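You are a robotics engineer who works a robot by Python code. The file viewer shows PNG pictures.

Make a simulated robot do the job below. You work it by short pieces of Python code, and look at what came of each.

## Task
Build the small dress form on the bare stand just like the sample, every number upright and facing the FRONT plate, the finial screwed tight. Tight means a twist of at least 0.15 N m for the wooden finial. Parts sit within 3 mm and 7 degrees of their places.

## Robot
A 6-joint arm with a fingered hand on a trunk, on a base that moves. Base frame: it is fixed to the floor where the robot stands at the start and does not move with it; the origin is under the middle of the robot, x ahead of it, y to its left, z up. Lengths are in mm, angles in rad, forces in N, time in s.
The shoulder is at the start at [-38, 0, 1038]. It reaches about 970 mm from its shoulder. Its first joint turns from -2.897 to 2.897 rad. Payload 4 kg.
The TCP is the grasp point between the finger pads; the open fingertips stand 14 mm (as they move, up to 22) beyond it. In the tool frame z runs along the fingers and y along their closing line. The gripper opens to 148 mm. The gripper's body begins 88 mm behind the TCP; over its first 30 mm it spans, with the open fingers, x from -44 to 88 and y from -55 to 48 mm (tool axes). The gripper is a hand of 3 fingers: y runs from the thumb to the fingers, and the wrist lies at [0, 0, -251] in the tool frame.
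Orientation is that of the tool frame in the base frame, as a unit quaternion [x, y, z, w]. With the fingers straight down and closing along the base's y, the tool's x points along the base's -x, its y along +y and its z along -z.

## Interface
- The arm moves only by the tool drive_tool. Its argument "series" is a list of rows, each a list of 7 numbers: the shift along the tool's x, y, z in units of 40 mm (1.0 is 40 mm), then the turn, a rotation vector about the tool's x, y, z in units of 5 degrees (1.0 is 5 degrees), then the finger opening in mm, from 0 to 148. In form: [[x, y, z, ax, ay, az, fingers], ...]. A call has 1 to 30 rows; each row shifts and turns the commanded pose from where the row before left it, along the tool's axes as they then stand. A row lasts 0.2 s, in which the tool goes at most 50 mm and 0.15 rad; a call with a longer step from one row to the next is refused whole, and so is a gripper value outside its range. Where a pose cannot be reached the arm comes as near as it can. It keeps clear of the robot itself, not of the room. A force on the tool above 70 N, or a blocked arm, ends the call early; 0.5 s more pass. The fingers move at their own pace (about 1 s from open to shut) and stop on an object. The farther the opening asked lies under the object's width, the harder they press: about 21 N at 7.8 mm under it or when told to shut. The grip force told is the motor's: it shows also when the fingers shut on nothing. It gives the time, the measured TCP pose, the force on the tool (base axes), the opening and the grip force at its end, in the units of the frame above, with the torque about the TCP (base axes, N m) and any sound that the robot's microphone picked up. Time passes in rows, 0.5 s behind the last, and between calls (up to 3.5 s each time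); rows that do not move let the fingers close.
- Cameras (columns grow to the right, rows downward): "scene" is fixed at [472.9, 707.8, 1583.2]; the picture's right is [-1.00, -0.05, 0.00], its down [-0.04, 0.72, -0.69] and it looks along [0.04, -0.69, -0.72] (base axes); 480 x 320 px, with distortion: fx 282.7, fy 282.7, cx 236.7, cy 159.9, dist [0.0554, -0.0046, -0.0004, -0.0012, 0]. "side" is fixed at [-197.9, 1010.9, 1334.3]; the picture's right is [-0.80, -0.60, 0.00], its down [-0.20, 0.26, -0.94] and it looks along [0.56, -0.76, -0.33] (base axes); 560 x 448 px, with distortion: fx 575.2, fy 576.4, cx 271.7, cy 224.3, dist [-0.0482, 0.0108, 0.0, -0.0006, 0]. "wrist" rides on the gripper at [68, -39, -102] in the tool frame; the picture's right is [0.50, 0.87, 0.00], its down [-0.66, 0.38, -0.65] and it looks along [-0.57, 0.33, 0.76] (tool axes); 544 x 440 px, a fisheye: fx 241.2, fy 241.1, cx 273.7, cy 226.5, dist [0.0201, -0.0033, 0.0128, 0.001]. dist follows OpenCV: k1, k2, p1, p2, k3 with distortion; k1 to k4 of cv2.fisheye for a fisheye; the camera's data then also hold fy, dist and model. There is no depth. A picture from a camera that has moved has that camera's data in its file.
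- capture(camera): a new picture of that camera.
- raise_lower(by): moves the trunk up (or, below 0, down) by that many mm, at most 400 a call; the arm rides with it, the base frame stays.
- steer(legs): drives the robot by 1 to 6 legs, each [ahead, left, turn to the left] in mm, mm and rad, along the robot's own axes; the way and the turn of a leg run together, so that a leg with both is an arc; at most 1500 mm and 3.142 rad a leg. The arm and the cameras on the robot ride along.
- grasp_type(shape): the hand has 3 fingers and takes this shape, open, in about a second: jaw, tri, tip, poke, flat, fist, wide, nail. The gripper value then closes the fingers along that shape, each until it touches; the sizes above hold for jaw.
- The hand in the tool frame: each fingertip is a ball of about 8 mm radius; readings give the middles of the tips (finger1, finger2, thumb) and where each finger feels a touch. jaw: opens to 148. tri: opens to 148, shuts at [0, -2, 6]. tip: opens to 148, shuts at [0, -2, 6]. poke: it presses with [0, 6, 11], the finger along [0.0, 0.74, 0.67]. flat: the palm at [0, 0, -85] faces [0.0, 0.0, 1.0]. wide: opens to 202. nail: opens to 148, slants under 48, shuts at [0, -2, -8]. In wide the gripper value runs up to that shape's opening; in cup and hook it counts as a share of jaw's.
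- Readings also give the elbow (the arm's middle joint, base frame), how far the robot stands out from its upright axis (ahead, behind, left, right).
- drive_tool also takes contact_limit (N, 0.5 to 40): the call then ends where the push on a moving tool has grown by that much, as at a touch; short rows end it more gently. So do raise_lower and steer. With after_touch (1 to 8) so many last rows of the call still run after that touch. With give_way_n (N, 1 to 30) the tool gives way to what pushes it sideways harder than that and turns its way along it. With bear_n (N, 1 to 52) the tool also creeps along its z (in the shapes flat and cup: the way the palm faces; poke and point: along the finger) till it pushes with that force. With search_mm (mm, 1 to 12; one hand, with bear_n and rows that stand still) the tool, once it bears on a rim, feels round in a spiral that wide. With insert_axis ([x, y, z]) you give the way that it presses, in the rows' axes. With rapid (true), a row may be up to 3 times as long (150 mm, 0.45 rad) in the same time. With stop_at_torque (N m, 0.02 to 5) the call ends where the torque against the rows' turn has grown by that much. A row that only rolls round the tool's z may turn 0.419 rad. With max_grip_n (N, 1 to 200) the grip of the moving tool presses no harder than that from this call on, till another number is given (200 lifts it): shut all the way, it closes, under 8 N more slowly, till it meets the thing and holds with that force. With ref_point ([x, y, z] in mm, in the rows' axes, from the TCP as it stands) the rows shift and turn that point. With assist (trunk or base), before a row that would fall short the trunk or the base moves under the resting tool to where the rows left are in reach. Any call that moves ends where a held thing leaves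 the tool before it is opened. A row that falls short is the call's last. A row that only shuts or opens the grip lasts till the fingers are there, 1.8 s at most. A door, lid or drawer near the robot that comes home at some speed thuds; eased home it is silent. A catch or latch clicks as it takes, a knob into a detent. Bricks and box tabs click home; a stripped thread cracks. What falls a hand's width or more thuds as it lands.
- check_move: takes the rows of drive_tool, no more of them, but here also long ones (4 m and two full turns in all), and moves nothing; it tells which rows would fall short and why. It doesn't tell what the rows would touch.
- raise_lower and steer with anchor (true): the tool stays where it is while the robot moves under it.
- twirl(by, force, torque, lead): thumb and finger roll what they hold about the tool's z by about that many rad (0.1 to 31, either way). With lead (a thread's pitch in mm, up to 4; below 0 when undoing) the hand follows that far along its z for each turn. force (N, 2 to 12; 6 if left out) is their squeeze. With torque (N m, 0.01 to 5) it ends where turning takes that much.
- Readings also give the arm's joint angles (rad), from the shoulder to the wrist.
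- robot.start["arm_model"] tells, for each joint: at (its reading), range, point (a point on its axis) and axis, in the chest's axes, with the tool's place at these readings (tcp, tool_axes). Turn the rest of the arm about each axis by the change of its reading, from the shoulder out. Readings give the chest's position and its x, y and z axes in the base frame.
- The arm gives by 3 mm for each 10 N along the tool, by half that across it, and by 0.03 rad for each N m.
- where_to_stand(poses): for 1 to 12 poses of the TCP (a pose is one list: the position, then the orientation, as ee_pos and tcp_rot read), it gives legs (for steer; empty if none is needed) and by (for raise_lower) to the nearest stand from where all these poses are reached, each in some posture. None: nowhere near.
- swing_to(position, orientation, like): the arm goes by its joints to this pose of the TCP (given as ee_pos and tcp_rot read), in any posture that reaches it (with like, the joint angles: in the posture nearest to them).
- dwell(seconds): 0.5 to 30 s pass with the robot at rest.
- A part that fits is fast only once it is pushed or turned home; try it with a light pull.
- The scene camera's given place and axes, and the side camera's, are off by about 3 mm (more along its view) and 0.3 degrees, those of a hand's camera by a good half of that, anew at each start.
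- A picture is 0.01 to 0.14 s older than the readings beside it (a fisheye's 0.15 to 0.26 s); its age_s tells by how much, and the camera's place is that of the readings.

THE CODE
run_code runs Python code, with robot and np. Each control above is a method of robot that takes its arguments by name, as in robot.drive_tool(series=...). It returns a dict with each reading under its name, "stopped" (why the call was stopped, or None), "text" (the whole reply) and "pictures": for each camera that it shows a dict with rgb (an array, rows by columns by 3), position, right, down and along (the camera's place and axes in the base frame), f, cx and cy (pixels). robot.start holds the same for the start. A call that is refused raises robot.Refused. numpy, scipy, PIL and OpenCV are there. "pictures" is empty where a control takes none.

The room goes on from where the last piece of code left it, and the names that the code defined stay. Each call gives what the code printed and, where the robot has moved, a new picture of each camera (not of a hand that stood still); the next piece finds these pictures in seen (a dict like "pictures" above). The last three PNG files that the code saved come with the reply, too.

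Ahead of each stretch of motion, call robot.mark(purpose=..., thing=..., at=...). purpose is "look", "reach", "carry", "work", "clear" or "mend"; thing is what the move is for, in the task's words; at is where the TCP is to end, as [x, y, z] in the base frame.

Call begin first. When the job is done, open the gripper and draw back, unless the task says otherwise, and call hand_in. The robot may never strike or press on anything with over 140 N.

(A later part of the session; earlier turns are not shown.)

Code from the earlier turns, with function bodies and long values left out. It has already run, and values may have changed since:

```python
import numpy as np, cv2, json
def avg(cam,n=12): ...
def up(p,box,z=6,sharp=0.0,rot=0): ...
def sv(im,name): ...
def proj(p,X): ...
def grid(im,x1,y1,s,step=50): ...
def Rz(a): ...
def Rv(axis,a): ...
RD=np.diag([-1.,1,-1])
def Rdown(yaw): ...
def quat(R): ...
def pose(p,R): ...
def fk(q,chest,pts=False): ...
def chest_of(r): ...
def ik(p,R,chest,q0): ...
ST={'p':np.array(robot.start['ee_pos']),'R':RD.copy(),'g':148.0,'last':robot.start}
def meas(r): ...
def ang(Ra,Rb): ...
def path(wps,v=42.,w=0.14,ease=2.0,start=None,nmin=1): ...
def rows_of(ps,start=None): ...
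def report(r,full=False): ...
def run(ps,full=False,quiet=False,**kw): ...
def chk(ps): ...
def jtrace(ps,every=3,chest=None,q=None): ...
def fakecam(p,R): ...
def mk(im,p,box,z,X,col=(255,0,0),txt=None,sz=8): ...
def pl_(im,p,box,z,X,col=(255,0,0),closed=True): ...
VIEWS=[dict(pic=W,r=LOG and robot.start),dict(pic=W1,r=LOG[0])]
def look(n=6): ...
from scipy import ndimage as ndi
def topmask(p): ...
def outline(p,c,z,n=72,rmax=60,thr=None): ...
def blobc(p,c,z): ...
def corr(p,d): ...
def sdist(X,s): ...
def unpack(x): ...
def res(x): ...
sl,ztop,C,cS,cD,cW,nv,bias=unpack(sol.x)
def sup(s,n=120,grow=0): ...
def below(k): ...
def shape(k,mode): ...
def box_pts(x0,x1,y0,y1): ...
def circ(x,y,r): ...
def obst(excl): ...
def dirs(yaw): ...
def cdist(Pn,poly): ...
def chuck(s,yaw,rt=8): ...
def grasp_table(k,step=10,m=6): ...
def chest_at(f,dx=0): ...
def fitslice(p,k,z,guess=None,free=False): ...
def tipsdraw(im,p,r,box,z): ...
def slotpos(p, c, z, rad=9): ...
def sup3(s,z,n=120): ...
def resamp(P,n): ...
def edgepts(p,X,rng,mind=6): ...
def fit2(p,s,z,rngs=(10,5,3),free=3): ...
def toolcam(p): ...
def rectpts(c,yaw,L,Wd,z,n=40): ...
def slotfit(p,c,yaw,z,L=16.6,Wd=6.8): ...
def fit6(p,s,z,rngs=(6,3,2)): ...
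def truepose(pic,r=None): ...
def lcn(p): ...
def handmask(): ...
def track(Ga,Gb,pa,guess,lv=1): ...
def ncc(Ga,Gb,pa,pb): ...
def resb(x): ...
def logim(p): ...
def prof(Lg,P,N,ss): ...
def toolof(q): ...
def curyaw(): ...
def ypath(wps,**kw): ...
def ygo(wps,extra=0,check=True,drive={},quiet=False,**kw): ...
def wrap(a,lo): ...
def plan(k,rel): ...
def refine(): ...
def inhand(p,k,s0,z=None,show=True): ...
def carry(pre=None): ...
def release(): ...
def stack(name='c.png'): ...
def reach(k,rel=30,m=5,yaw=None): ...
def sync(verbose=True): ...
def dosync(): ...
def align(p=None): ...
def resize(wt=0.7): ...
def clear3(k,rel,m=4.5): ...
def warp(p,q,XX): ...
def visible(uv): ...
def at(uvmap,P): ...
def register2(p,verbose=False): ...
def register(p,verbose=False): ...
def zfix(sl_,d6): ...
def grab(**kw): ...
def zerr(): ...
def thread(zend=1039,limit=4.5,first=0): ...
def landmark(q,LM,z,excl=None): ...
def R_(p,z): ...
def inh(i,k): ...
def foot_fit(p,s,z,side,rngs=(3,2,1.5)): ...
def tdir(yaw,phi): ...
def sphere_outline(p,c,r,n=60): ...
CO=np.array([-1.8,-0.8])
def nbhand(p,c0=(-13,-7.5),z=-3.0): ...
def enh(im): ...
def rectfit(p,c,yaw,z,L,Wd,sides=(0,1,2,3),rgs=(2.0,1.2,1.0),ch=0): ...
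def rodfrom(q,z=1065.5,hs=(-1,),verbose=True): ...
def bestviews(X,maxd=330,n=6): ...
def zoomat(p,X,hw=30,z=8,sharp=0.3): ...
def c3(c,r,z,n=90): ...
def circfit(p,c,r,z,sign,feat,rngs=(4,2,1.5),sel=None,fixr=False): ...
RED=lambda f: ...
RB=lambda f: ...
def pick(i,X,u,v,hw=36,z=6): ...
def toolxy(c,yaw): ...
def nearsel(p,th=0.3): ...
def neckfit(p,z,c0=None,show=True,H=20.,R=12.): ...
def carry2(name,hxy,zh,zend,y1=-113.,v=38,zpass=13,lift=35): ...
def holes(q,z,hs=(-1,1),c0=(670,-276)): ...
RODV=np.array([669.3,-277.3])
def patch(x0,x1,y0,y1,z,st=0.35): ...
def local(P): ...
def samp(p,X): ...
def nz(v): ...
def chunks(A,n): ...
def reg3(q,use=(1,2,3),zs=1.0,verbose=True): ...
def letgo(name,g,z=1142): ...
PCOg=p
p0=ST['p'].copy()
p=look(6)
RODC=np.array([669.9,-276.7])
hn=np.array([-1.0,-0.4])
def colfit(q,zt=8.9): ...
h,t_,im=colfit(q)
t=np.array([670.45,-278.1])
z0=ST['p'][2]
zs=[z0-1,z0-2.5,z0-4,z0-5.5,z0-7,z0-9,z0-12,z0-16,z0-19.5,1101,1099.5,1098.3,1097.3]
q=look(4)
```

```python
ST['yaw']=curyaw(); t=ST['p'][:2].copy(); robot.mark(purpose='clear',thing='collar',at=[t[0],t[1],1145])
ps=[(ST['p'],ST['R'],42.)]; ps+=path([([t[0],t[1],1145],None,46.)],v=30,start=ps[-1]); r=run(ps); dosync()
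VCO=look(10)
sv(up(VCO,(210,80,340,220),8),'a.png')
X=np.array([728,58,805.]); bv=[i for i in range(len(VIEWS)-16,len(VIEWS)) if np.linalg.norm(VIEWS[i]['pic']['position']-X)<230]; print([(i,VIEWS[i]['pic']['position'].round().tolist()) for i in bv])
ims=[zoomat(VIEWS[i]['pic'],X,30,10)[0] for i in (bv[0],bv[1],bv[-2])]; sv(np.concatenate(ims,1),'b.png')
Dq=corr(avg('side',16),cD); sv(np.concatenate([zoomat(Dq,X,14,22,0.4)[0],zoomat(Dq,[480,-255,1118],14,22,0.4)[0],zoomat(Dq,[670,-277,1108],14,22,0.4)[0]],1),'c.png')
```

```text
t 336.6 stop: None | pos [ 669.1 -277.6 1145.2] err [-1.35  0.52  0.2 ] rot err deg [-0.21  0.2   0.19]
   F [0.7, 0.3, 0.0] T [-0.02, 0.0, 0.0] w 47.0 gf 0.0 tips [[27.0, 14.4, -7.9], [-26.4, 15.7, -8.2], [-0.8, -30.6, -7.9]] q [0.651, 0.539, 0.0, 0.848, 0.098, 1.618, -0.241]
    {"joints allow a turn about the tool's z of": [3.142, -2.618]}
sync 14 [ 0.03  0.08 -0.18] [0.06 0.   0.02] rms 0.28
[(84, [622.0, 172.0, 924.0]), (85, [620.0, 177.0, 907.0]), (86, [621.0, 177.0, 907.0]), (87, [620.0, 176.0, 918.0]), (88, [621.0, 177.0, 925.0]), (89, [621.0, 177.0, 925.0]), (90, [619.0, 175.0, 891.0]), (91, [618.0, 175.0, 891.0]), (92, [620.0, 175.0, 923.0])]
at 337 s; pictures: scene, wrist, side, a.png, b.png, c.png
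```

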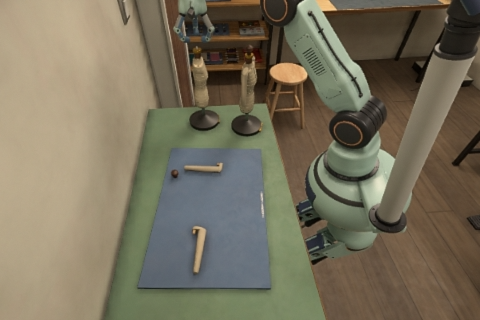

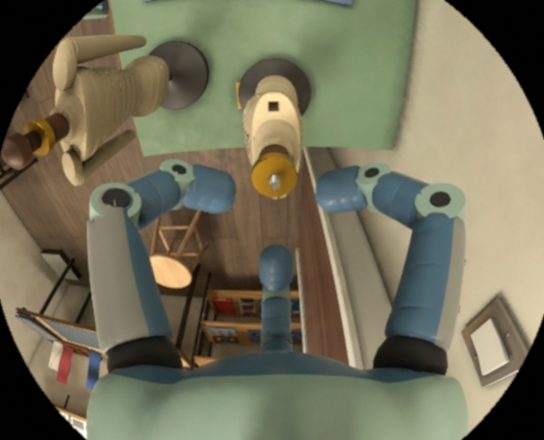

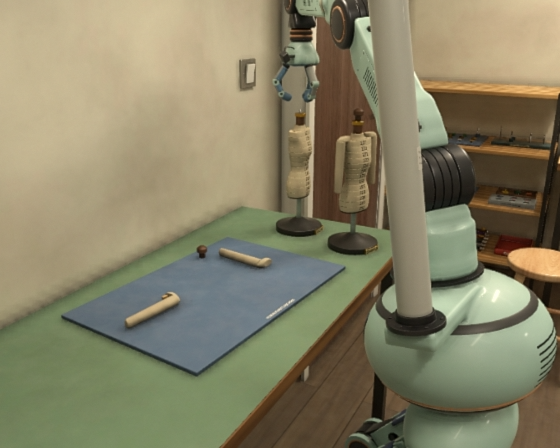

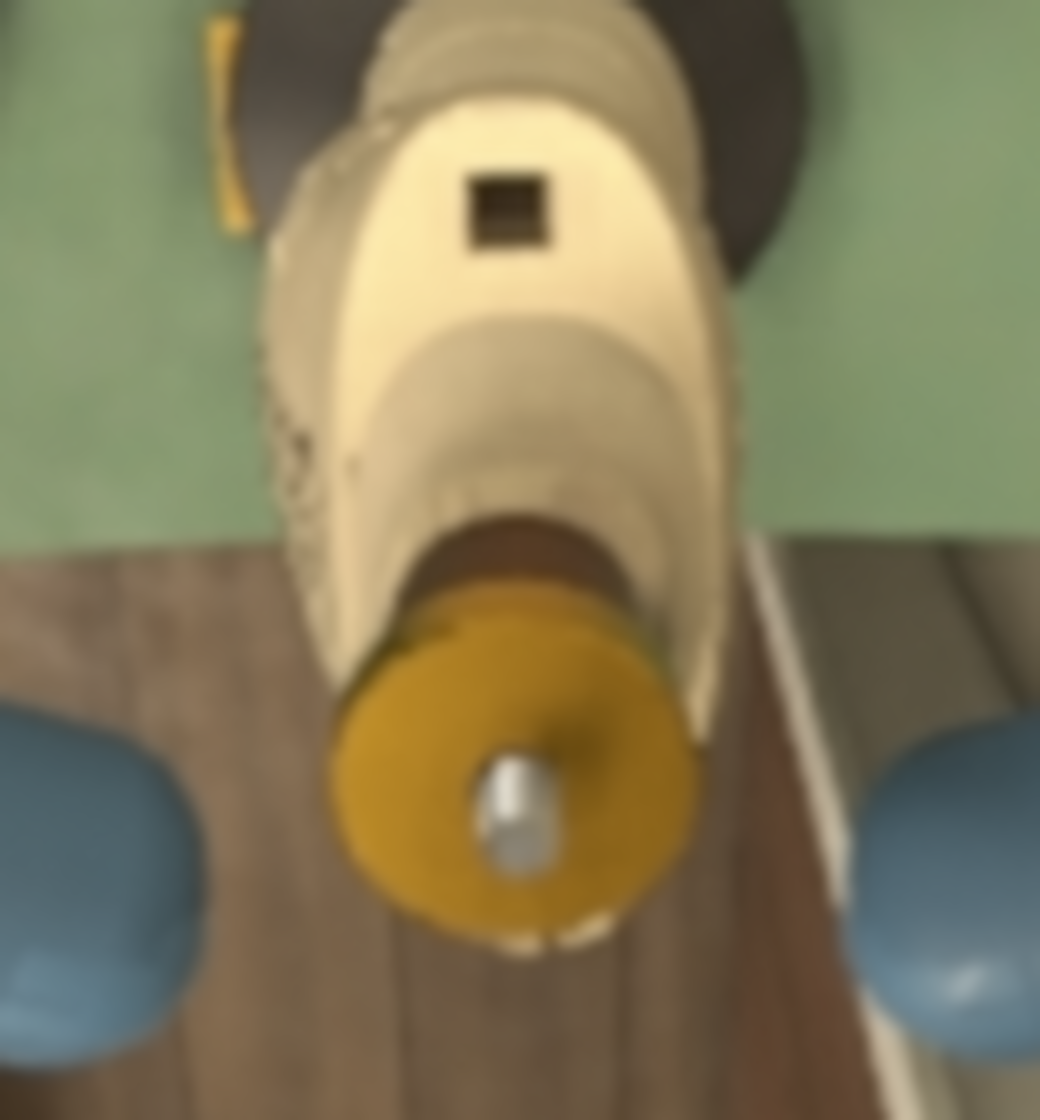

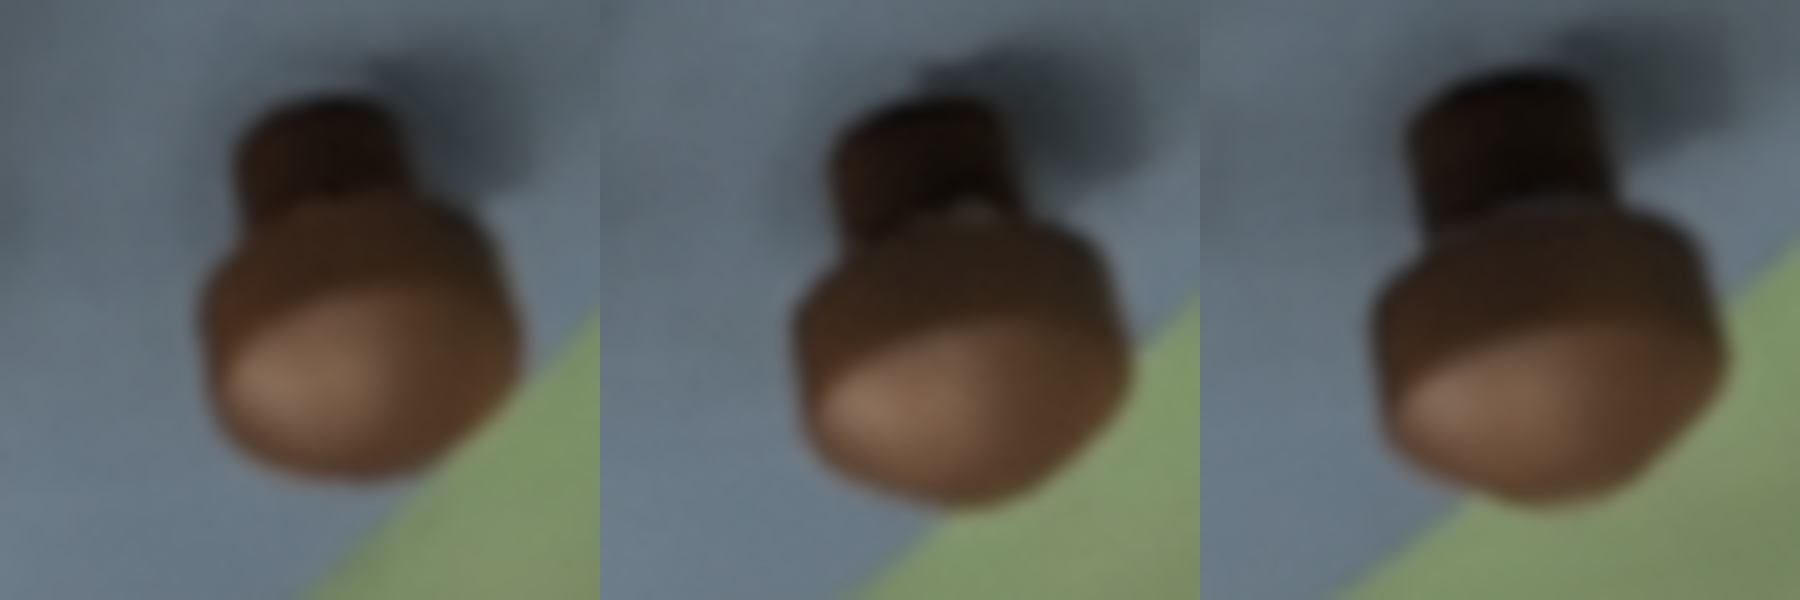

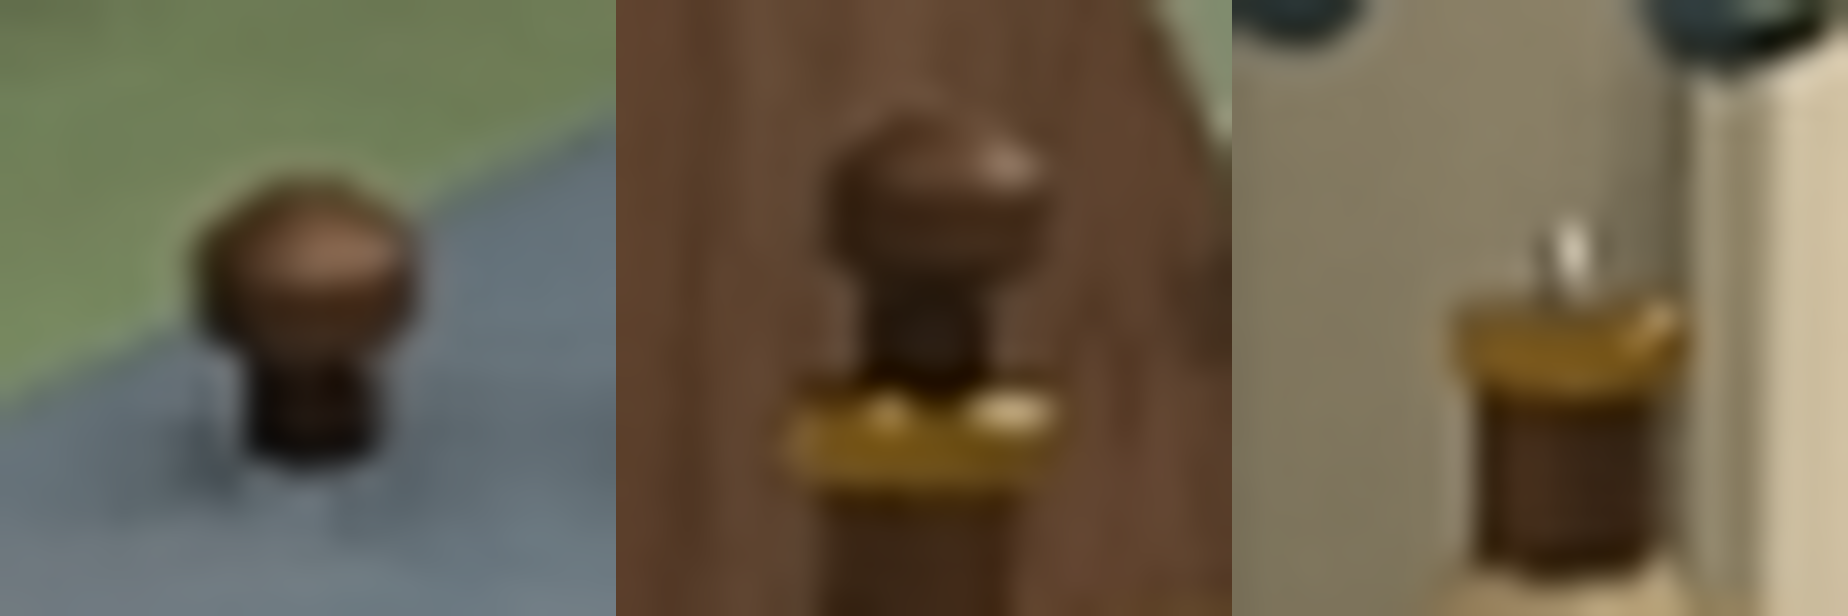

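```python
def revsil(p,c,prof,R=None,n=72):
    """silhouette pieces (hulls of successive rings) of a body of revolution"""
    rings=[]
    for r_,h in prof:
        X=c3([0,0],max(r_,1e-3),h,n); X=X if R is None else X@R.T
        rings.append(proj(p,X+c))
    return [cv2.convexHull(np.r_[a,b].astype(np.float32))[:,0] for a,b in zip(rings[:-1],rings[1:])]
def revmask(p,c,prof,box,z,R=None):
    m=np.zeros(((box[3]-box[1])*z,(box[2]-box[0])*z),np.uint8)
    for h in revsil(p,c,prof,R): cv2.fillConvexPoly(m,np.round(((h-box[:2]+.5)*z-.5)*16).astype(np.int32),255,cv2.LINE_AA,4)
    return m
def fprof(x): r0,h0,r1,h1,h2,r3,h3,H=x; return [(r0,0),(r0,h0),(r1,h1),(r1,h2),(r3,h3),(0,H)]
ids=[84,85,91,52]; data=[]
for i in ids:
    p=VIEWS[i]['pic']; b=np.array(zoomat(p,X,30,4)[1]); f=cv2.resize(p['f32'][b[1]:b[3],b[0]:b[2]],None,fx=4,fy=4,interpolation=cv2.INTER_CUBIC)
    G=f[...,1]; red=(f[...,0]-G)/(f.sum(-1)/3+15); m=((red>0.03)&(G<125)|(G<33)).astype(np.uint8); m=ndi.binary_opening(m,iterations=3); lab,n=ndi.label(m); m=ndi.binary_fill_holes(lab==lab[130,120])
    data.append((p,b,ndi.gaussian_filter(m.astype(float),2)))
def res(v):
    return np.concatenate([(ndi.gaussian_filter(revmask(p,np.r_[v[8+2*k:10+2*k],789.2],fprof(v[:8]),b,4)/255.,2)-m).ravel() for k,(p,b,m) in enumerate(data)])
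v=np.r_[7,12,12,17,25,5,31,32,[728,58]*len(ids)]
for it in range(14):
    r0=res(v); Jm=np.stack([(res(v+0.25*e)-res(v-0.25*e))/0.5 for e in np.eye(len(v))],1); v=v-np.linalg.solve(Jm.T@Jm+3*np.eye(len(v)),Jm.T@r0)
print(v.round(2)); ims=[]
for k,(p,b,m) in enumerate(data):
    im=up(p,tuple(b),8,0.3)
    for r_,h in fprof(v[:8]): pl_(im,p,b,8,c3(v[8+2*k:10+2*k],r_,789.2+h))
    ims.append(im)
sv(np.concatenate(ims,1),'a.png'); FP=v[:8].copy()
```

```text
[  7.44  10.99  12.47  15.62  24.48   6.88  29.    32.04 730.38  60.08 732.4   58.2  730.2   58.69 731.89  57.09]
at 337 s; pictures: a.png
```

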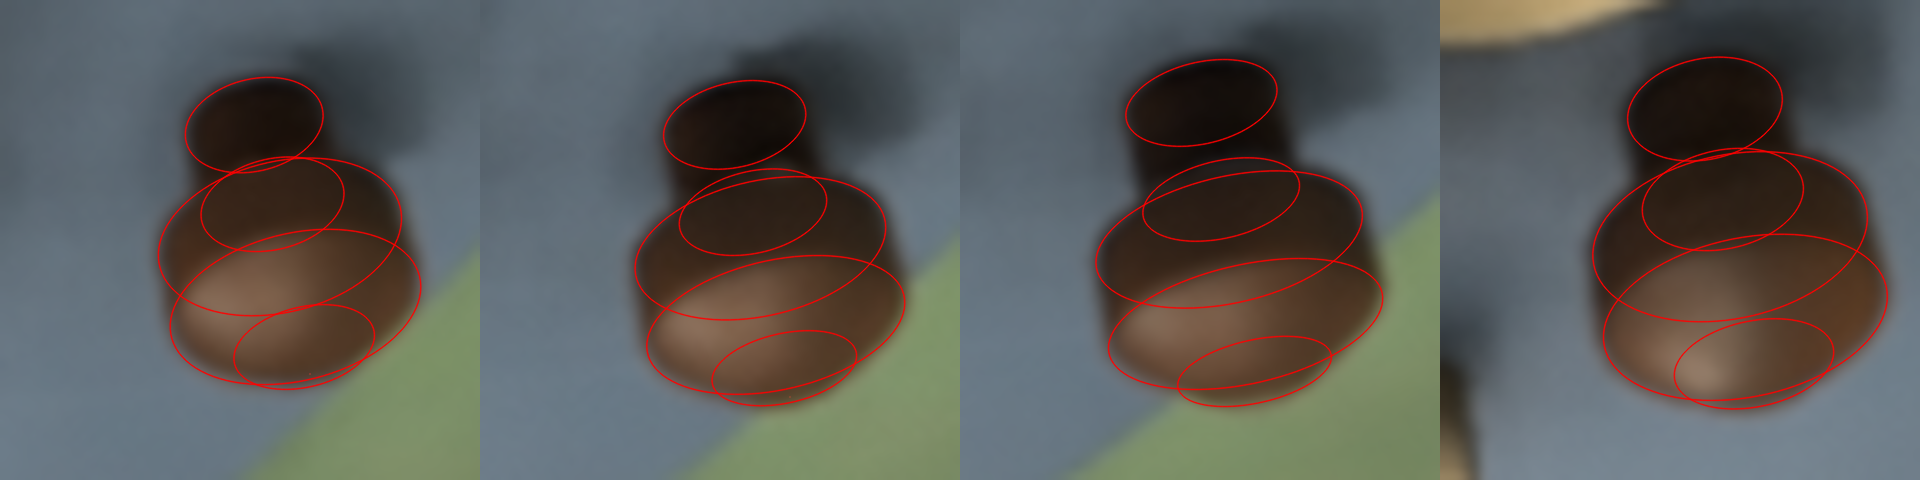

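```python
yw=-95.; c=toolxy([731.0,58.5],yw); y0=ST['yaw']; a=np.array([680,-190.]); mid=0.45*a+0.55*c
robot.mark(purpose='reach',thing='finial',at=[c[0],c[1],814.2])
r=robot.grasp_type(shape='tip'); ST['last']=r; ST['g']=148.; report(r)
r=ygo([([*a,1138],y0+0.15*(yw-y0),110),([*mid,1000],y0+0.6*(yw-y0),42),([*c,868],yw,42),([*c,842],yw,42)],extra=1,w=8.4); dosync()
def finmask(p,b,z=4):
    f=cv2.resize(p['f32'][b[1]:b[3],b[0]:b[2]],None,fx=z,fy=z,interpolation=cv2.INTER_CUBIC)
    G=f[...,1]; red=(f[...,0]-G)/(f.sum(-1)/3+15); m=((red>0.03)&(G<135)|(G<30)).astype(np.uint8); m=ndi.binary_opening(m,iterations=3); lab,n=ndi.label(m)
    return ndi.binary_fill_holes(lab==1+np.argmax(ndi.sum(m,lab,range(1,n+1))))
def finfit(p,zb,c0=None,box=(240,140,312,240)):
    T=toolcam(p); b=np.array(box); m=ndi.gaussian_filter(finmask(p,b).astype(float),2); v=np.array(CO if c0 is None else c0,float)
    def res(v): return (ndi.gaussian_filter(revmask(T,np.r_[v,zb],fprof(FP),b,4)/255.,2)-m).ravel()
    for it in range(25):
        r0=res(v); Jm=np.stack([(res(v+0.25*e)-res(v-0.25*e))/0.5 for e in np.eye(2)],1); v=v-np.linalg.solve(Jm.T@Jm+3*np.eye(2),Jm.T@r0)
    im=up(p,tuple(b),9,0.3)
    for r_,h in fprof(FP): pl_(im,T,b,9,c3(v,r_,zb+h))
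    return v,im
p=look(6); zb=789.2-truepose(p)[0][2]; v,im=finfit(p,zb); print(zb,v); sv(np.concatenate([im,up(p,(240,140,312,240),9,0.3)],1),'a.png')
```

```text
t 337.5 stop: None | pos [ 669.2 -277.6 1144.7] err [-1.27  0.44 -0.12] rot err deg [-0.27  0.2   0.18]
   F [0.4, 0.0, -0.1] T [-0.03, 0.01, 0.01] w 139.1 gf 0.1 tips [[67.6, 40.0, 6.3], [-68.7, 38.2, 5.8], [0.5, -80.2, 6.3]] q [0.651, 0.539, 0.0, 0.848, 0.098, 1.618, -0.241]
t 340.9 stop: None | pos [731.9  57.9 842.8] err [0.26 1.26 0.8 ] rot err deg [-0.17 -0.15  0.22]
   F [0.2, -0.4, -0.8] T [0.0, 0.04, -0.03] w 42.8 gf 0.0 tips [[24.9, 14.7, 5.6], [-25.2, 13.6, 5.5], [-0.2, -29.2, 5.8]] q [0.007, 0.625, 0.0, 1.555, -0.003, 0.791, 0.082]
    {"joints allow a turn about the tool's z of": [2.793, -2.967]}
sync 14 [-0.04 -0.21 -0.08] [-0.04 -0.03  0.02] rms 0.27
-53.28555055627817 [-2.1  -1.35]
at 341 s; pictures: scene, wrist, side, a.png
```

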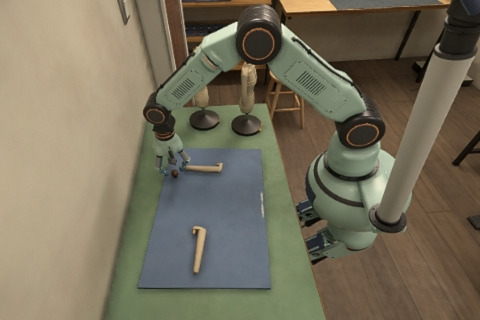

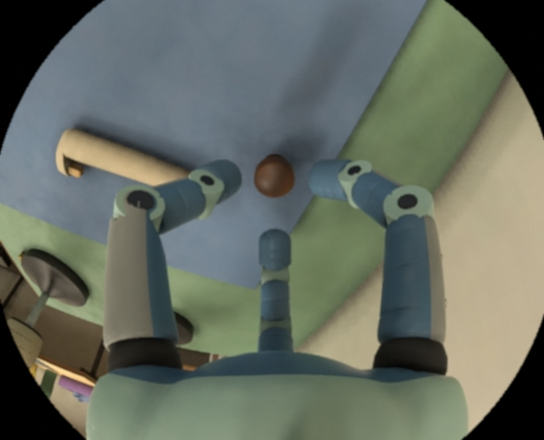

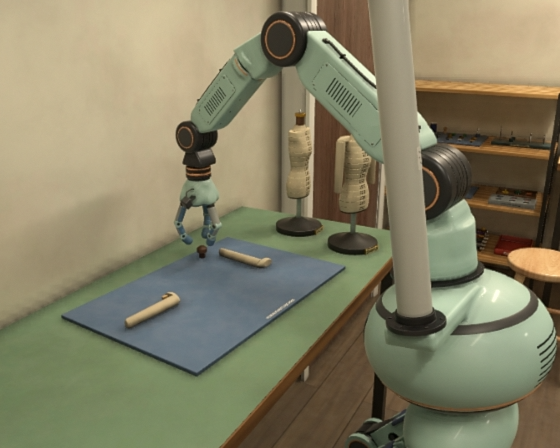

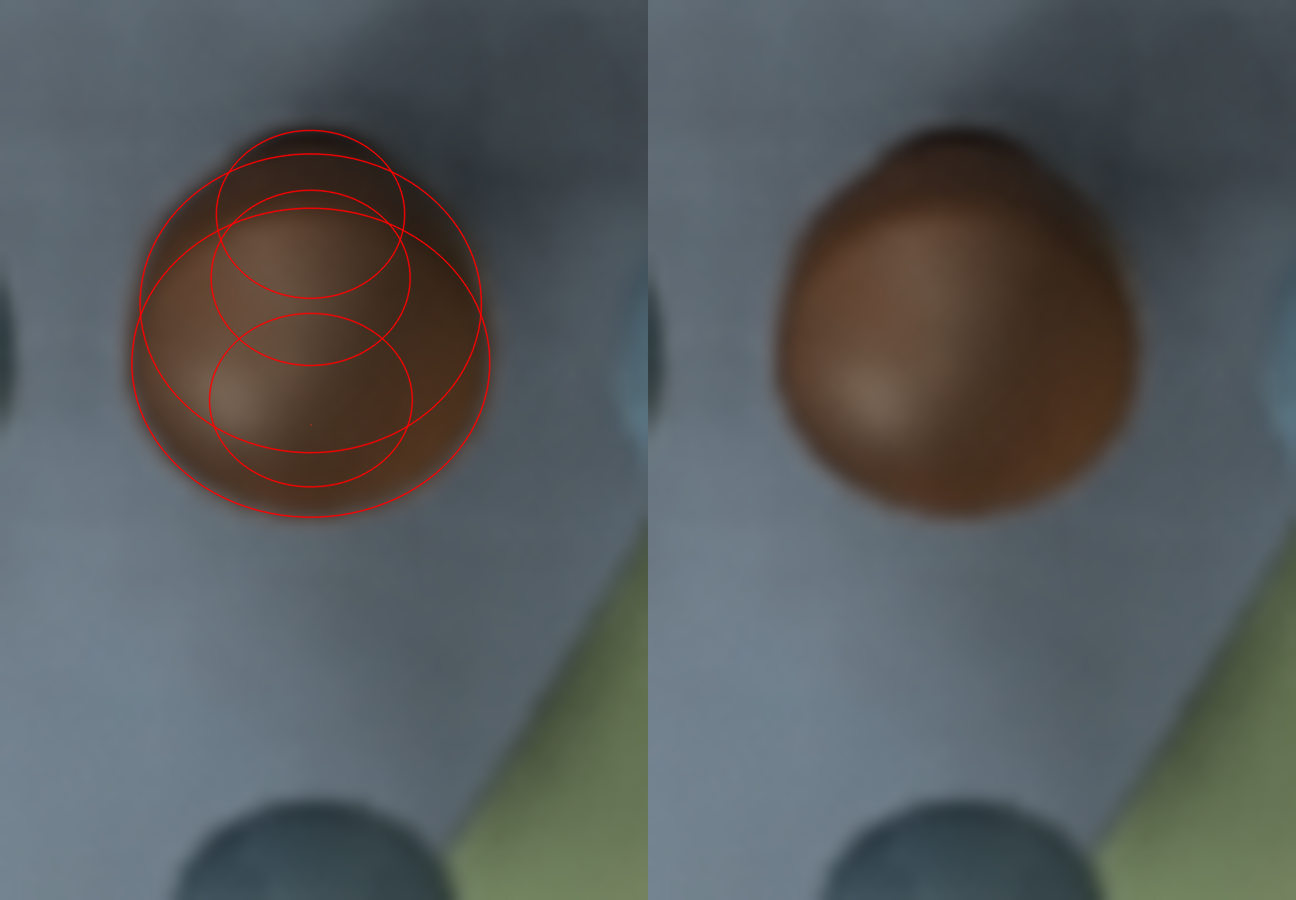

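```python
c=ST['p'][:2]+[-0.9,0.6]; yw=ST['yaw']
ps,y=ypath([([*c,828],yw,38),([*c,814.2],yw,33)],v=12); r=run(ps)
p=look(6); zb=789.2-truepose(p)[0][2]; v,im=finfit(p,zb,box=(240,160,312,260)); print(zb,v); sv(np.concatenate([im,up(p,(225,160,325,260),9,0.3)],1),'a.png')
```

```text
t 342.2 stop: None | pos [732.2  57.1 814.1] err [ 1.5   0.07 -0.1 ] rot err deg [-0.09 -0.24  0.22]
   F [-0.2, -0.3, -0.8] T [-0.02, -0.02, 0.02] w 33.5 gf 0.1 tips [[20.4, 12.1, 5.2], [-20.6, 12.2, 5.0], [0.2, -24.1, 5.9]] q [0.007, 0.674, 0.0, 1.559, -0.002, 0.738, 0.08]
    {"joints allow a turn about the tool's z of": [2.793, -2.967]}
-25.238937641294342 [-2.73 -1.23]
at 342 s; pictures: scene, wrist, side, a.png
```

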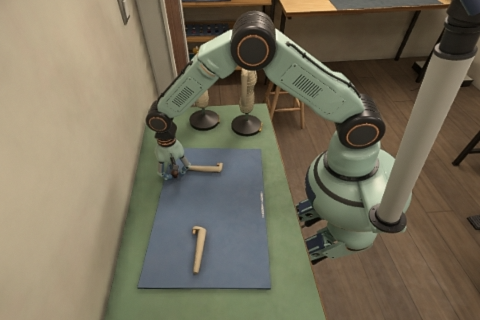

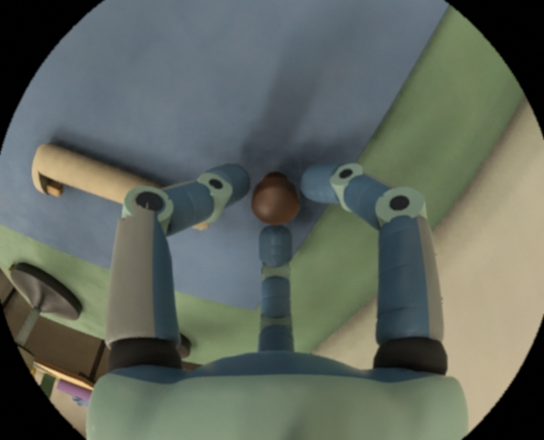

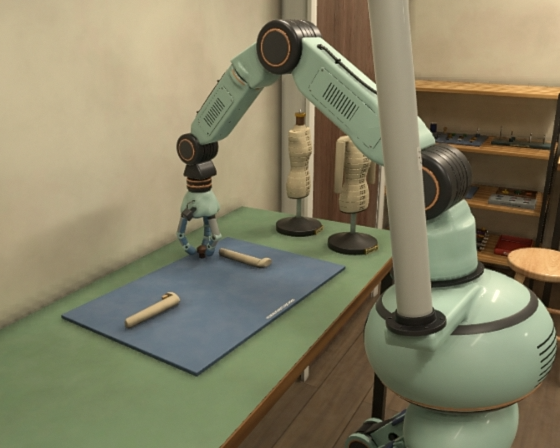

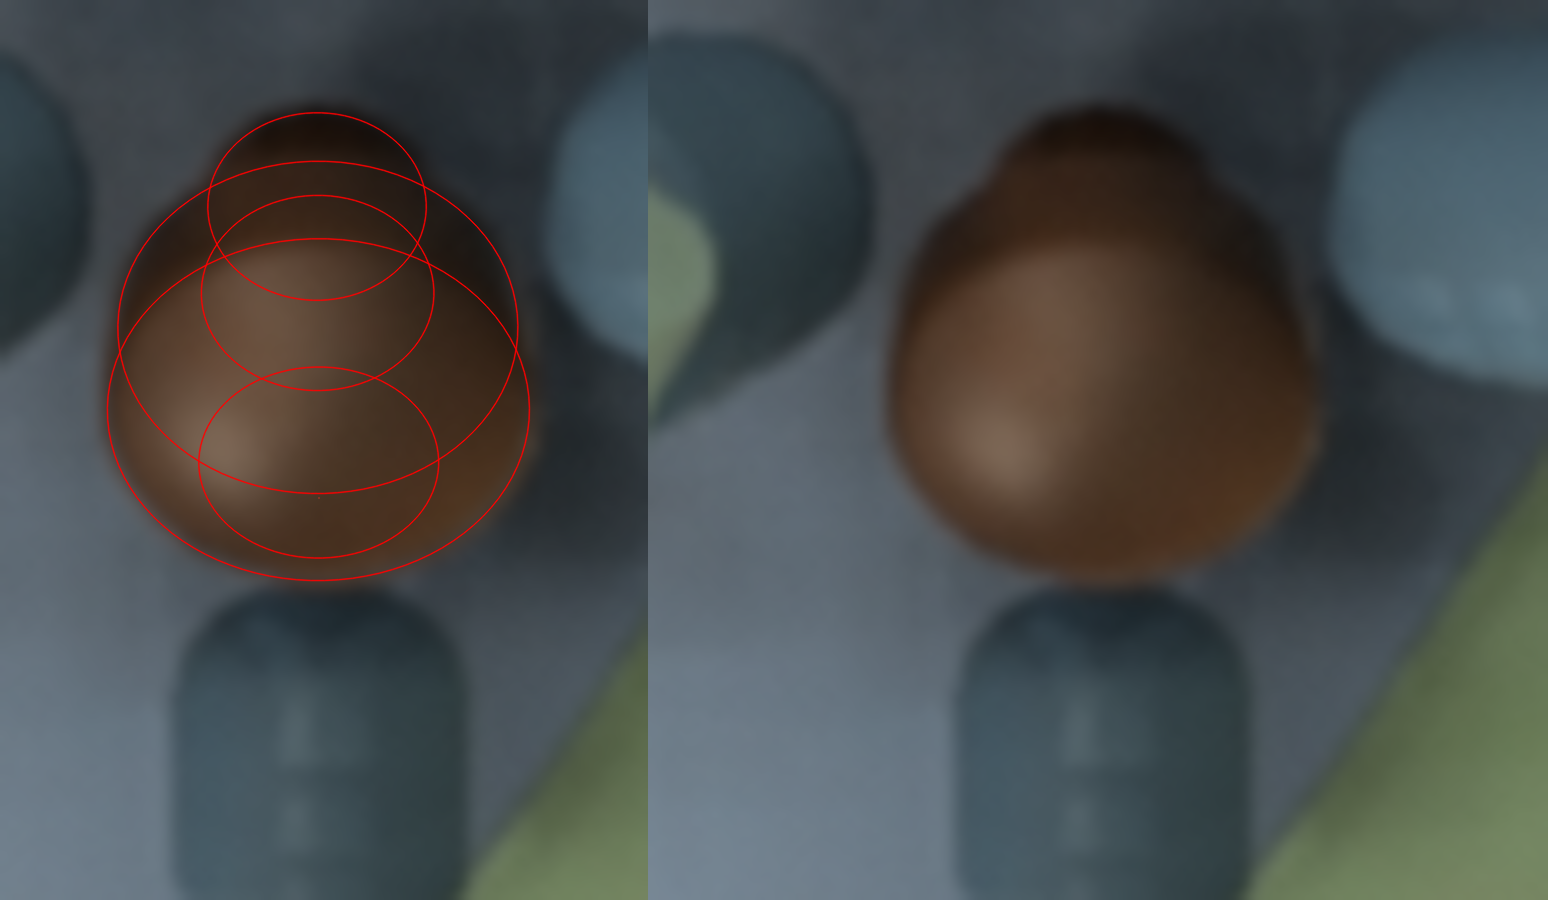

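```python
PFo=VIEWS[-1]['pic']; p1=ST['p']+[-0.5,1.0,0]
r=run([(p1,ST['R'],float(g)) for g in (33,30,27,24,21,18,18,18)],max_grip_n=5)
p=look(6); PFg=p; zb=789.2-truepose(p)[0][2]; v,im=finfit(p,zb,box=(240,160,312,260)); print(zb,v); sv(np.concatenate([im,up(p,(225,160,325,260),9,0.3)],1),'a.png')
```

```text
t 344.1 stop: None | pos [730.   57.6 814.5] err [-0.2  -0.43  0.3 ] rot err deg [-0.09 -0.24  0.22]
   F [-0.7, -0.2, -0.1] T [0.01, 0.01, 0.02] w 24.1 gf 5.3 tips [[16.4, 8.9, 5.1], [-16.0, 8.8, 5.4], [0.5, -19.0, 6.3]] q [0.005, 0.672, 0.0, 1.564, -0.003, 0.735, 0.084]
    {'mean force': [-0.3, 0.01, -0.23], 'touch': [[10.0, 5.8, 5.6], [-11.5, 4.9, 6.1], [-0.1, -13.7, 5.6]], "joints allow a turn about the tool's z of": [2.793, -2.967]}
-24.51813394717101 [-1.3  -0.69]
at 344 s; pictures: scene, wrist, side, a.png
```

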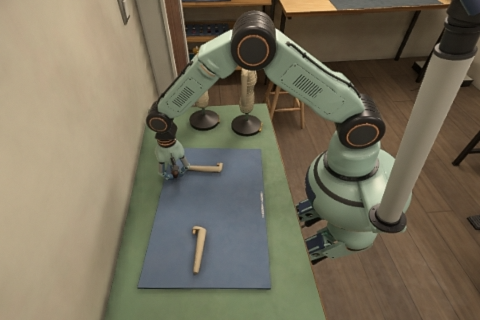

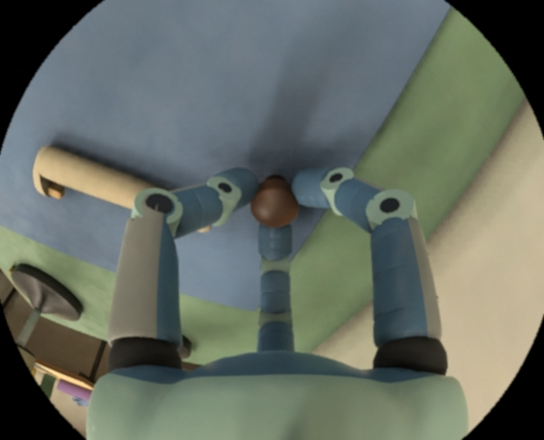

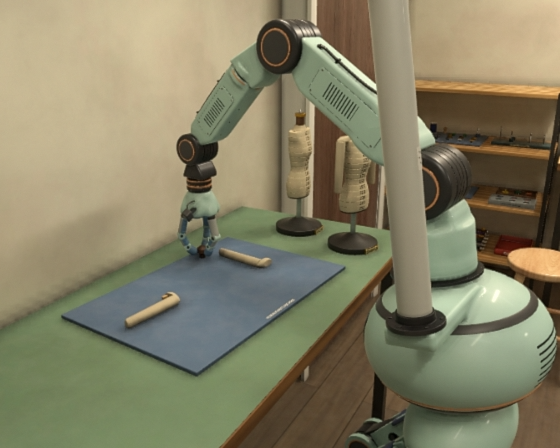

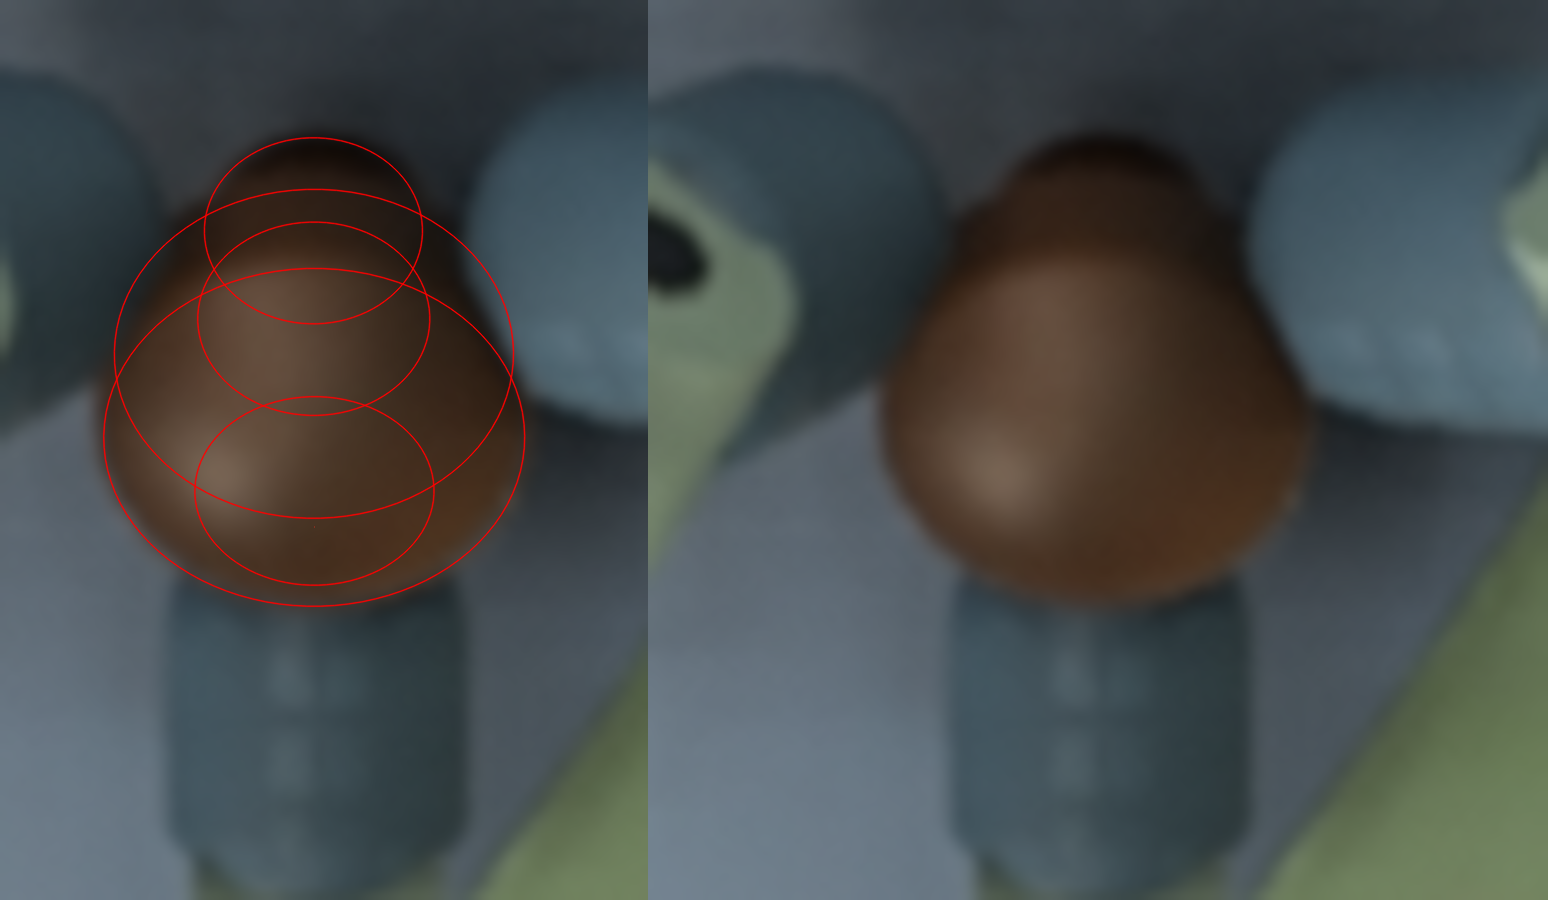

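```python
RODC=np.array([670.3,-276.7]); hn=np.array([-1.7,-0.9])
r=carry2('finial',hn,1150,1134,v=36,zpass=11,lift=35)
q=look(8); T=toolcam(q)
im=up(q,(235,95,317,240),8,0.3); b=(235,95)
for r_,h in fprof(FP): pl_(im,T,b,8,c3(hn,r_,-25.2+h))
u=reg3(q,(1,2)); pc,Rc=toolof(u); sw=pc+Rc@RD@np.array([*hn,-25.2]); print('tool',pc,'bottom',sw,'corr',RODV-sw[:2],ST['p'])
im2=up(q,(235,95,317,240),8,0.3); pl_(im2,u,b,8,c3(RODV,15,1108)); 
Dq=corr(avg('side',16),cD); Sq=corr(avg('scene',16),cS)
sv(np.concatenate([im,im2],1),'a.png'); sv(np.concatenate([zoomat(Dq,[670,-277,1128],18,24,0.4)[0],zoomat(Sq,[670,-277,1128],18,24,0.4)[0]],1),'b.png')
```

```text
18 rows
t 348.1 stop: None | pos [ 671.  -279.7 1150.3] err [ 0.54 -1.08  0.3 ] rot err deg [-0.03 -0.16 -0.  ]
   F [0.1, -0.8, -0.3] T [0.01, 0.03, 0.02] w 23.1 gf 5.1 tips [[16.9, 9.8, 5.4], [-15.1, 9.1, 6.0], [0.5, -19.0, 6.3]] q [0.656, 0.543, 0.0, 0.827, 0.105, 1.634, -0.239]
    {'touch': [[11.4, 5.9, 5.0], [-10.2, 5.0, 6.0], [0.0, -12.7, 6.3]], "joints allow a turn about the tool's z of": [3.142, -2.618]}
sync 14 [-0.25  0.14  0.11] [ 0.03  0.04 -0.01] rms 0.27
  reg3 [-1.91  0.33 -0.69] cost 0.058
tool [ 668.4  -279.62 1149.03] bottom [ 668.28 -277.67 1123.84] corr [1.02 0.37] [ 670.22 -278.48 1150.11]
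at 348 s; pictures: scene, wrist, side, a.png, b.png
```

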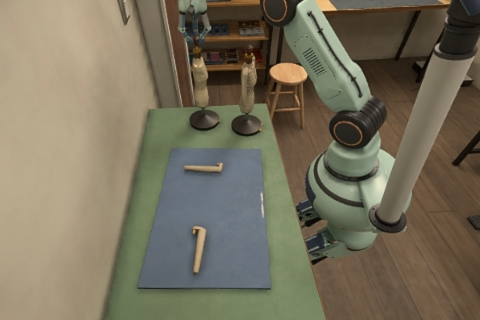

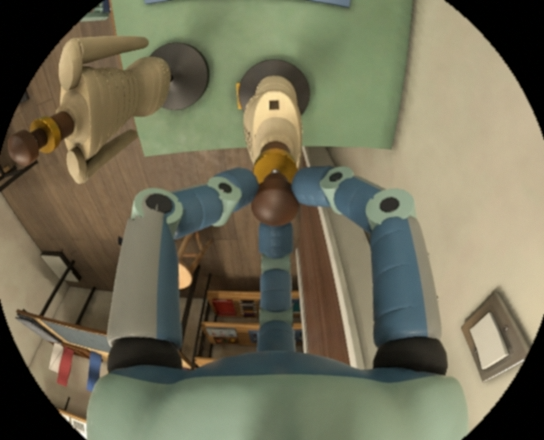

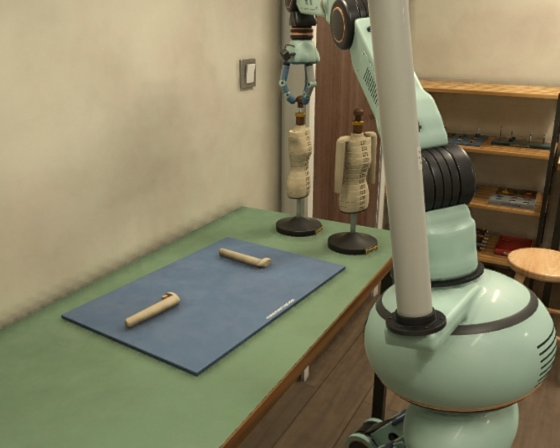

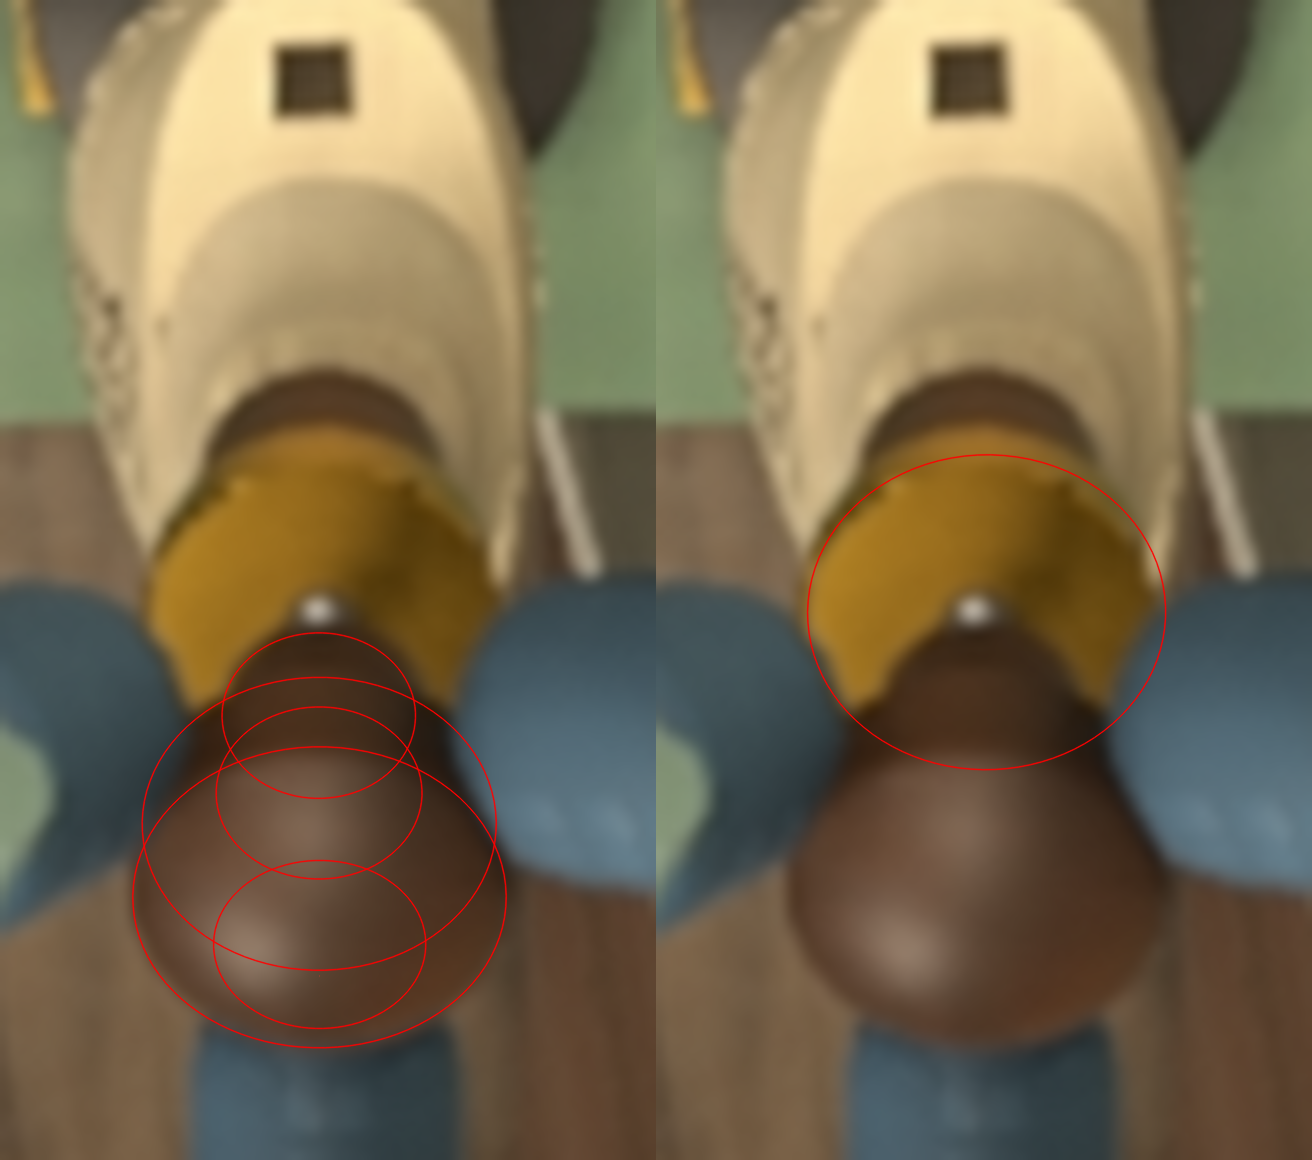

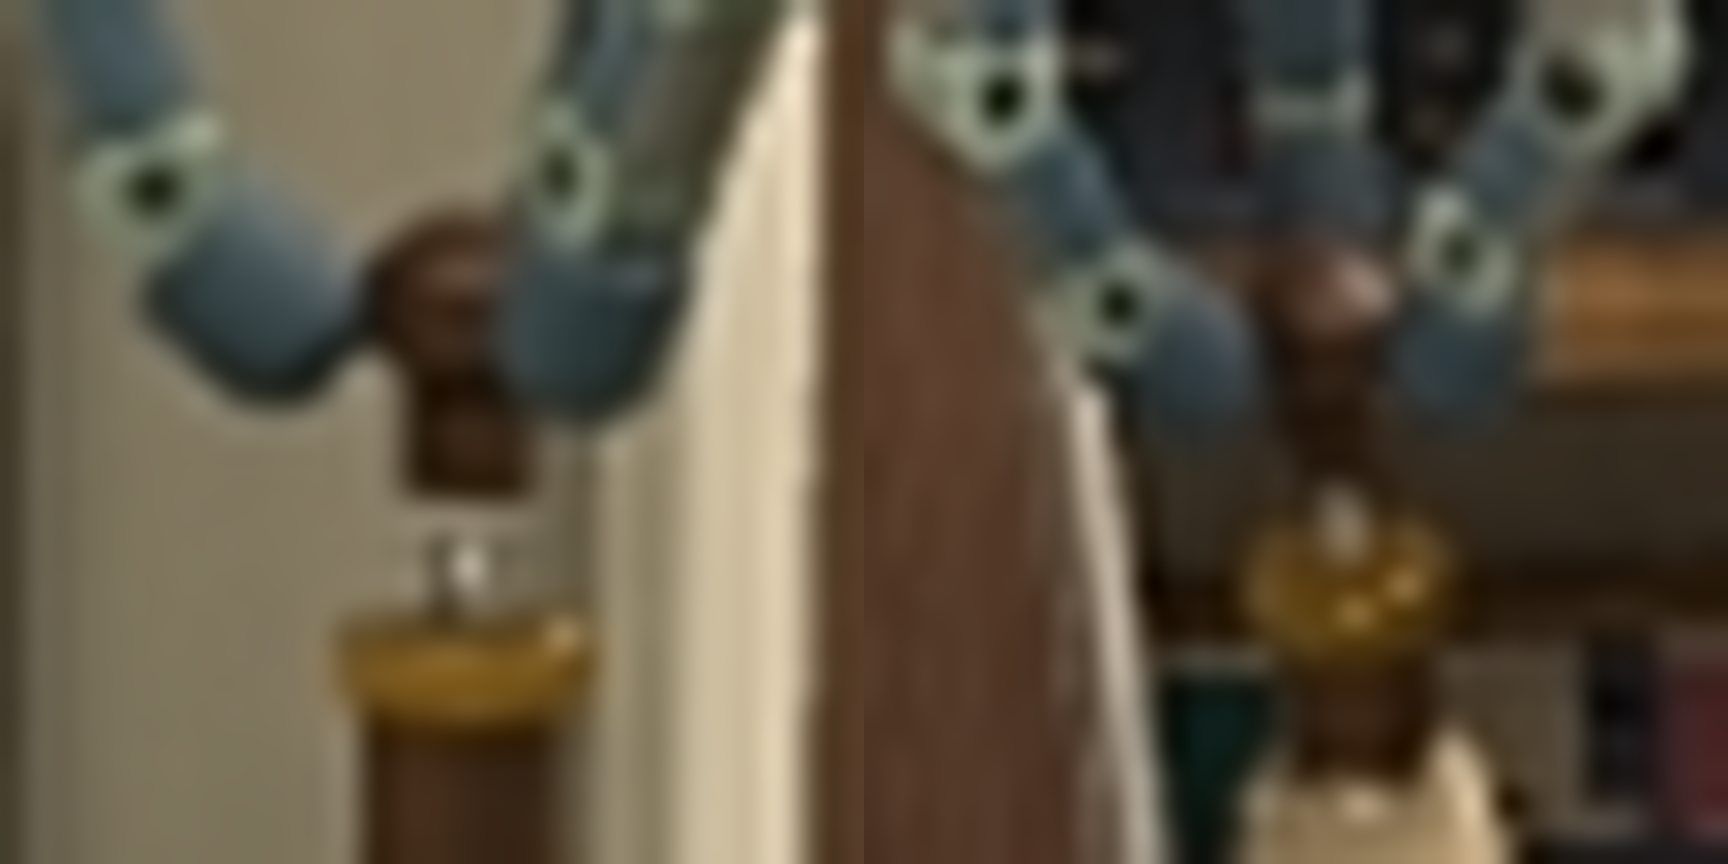

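```python
t=np.array([670.7,-278.7]); z0=ST['p'][2]
zs=list(np.arange(z0-1.2,1133,-1.3))
r=run([(np.array([t[0],t[1],z]),ST['R'],ST['g']) for z in zs],contact_limit=2.5); dosync(); print(ST['p'])
q=look(6); u=reg3(q,(1,2)); print(toolof(u)[0])
Dq=corr(avg('side',16),cD); Sq=corr(avg('scene',16),cS)
sv(np.concatenate([up(q,(221,110,329,218),8,0.3),zoomat(Dq,[670,-277,1128],18,24,0.4)[0]],1),'a.png')
```

```text
t 350.8 stop: stopped in row 11: the force on the tool changed by as much as was asked; the commanded pose now lies on the row's line, as far along as the tool got | pos [ 669.5 -278.3 1139.4] err [-1.2   0.4   6.09] rot err deg [-0.06 -0.19  0.01]
   F [1.5, -0.1, 0.8] T [-0.02, 0.03, -0.01] w 23.6 gf 4.8 tips [[15.7, 9.1, 5.4], [-16.1, 9.8, 5.1], [0.3, -18.6, 4.7]] q [0.653, 0.536, 0.0, 0.874, 0.103, 1.595, -0.239]
    {'touch': [[13.0, 5.9, 5.6], [-11.1, 4.6, 5.2], [-0.8, -13.4, 5.6]], "joints allow a turn about the tool's z of": [3.142, -2.618], 'stopped in row 11': "the force on the tool changed by as much as was asked; the commanded pose now lies on the row's line, as far along as the tool got"}
sync 14 [ 1.25 -0.42 -0.96] [0.08 0.14 0.02] rms 0.29
[ 670.75 -278.72 1138.44]
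  reg3 [-0.84 -0.52 -0.06] cost 0.039
[ 669.16 -279.51 1138.67]
at 351 s; pictures: scene, wrist, side, a.png
```

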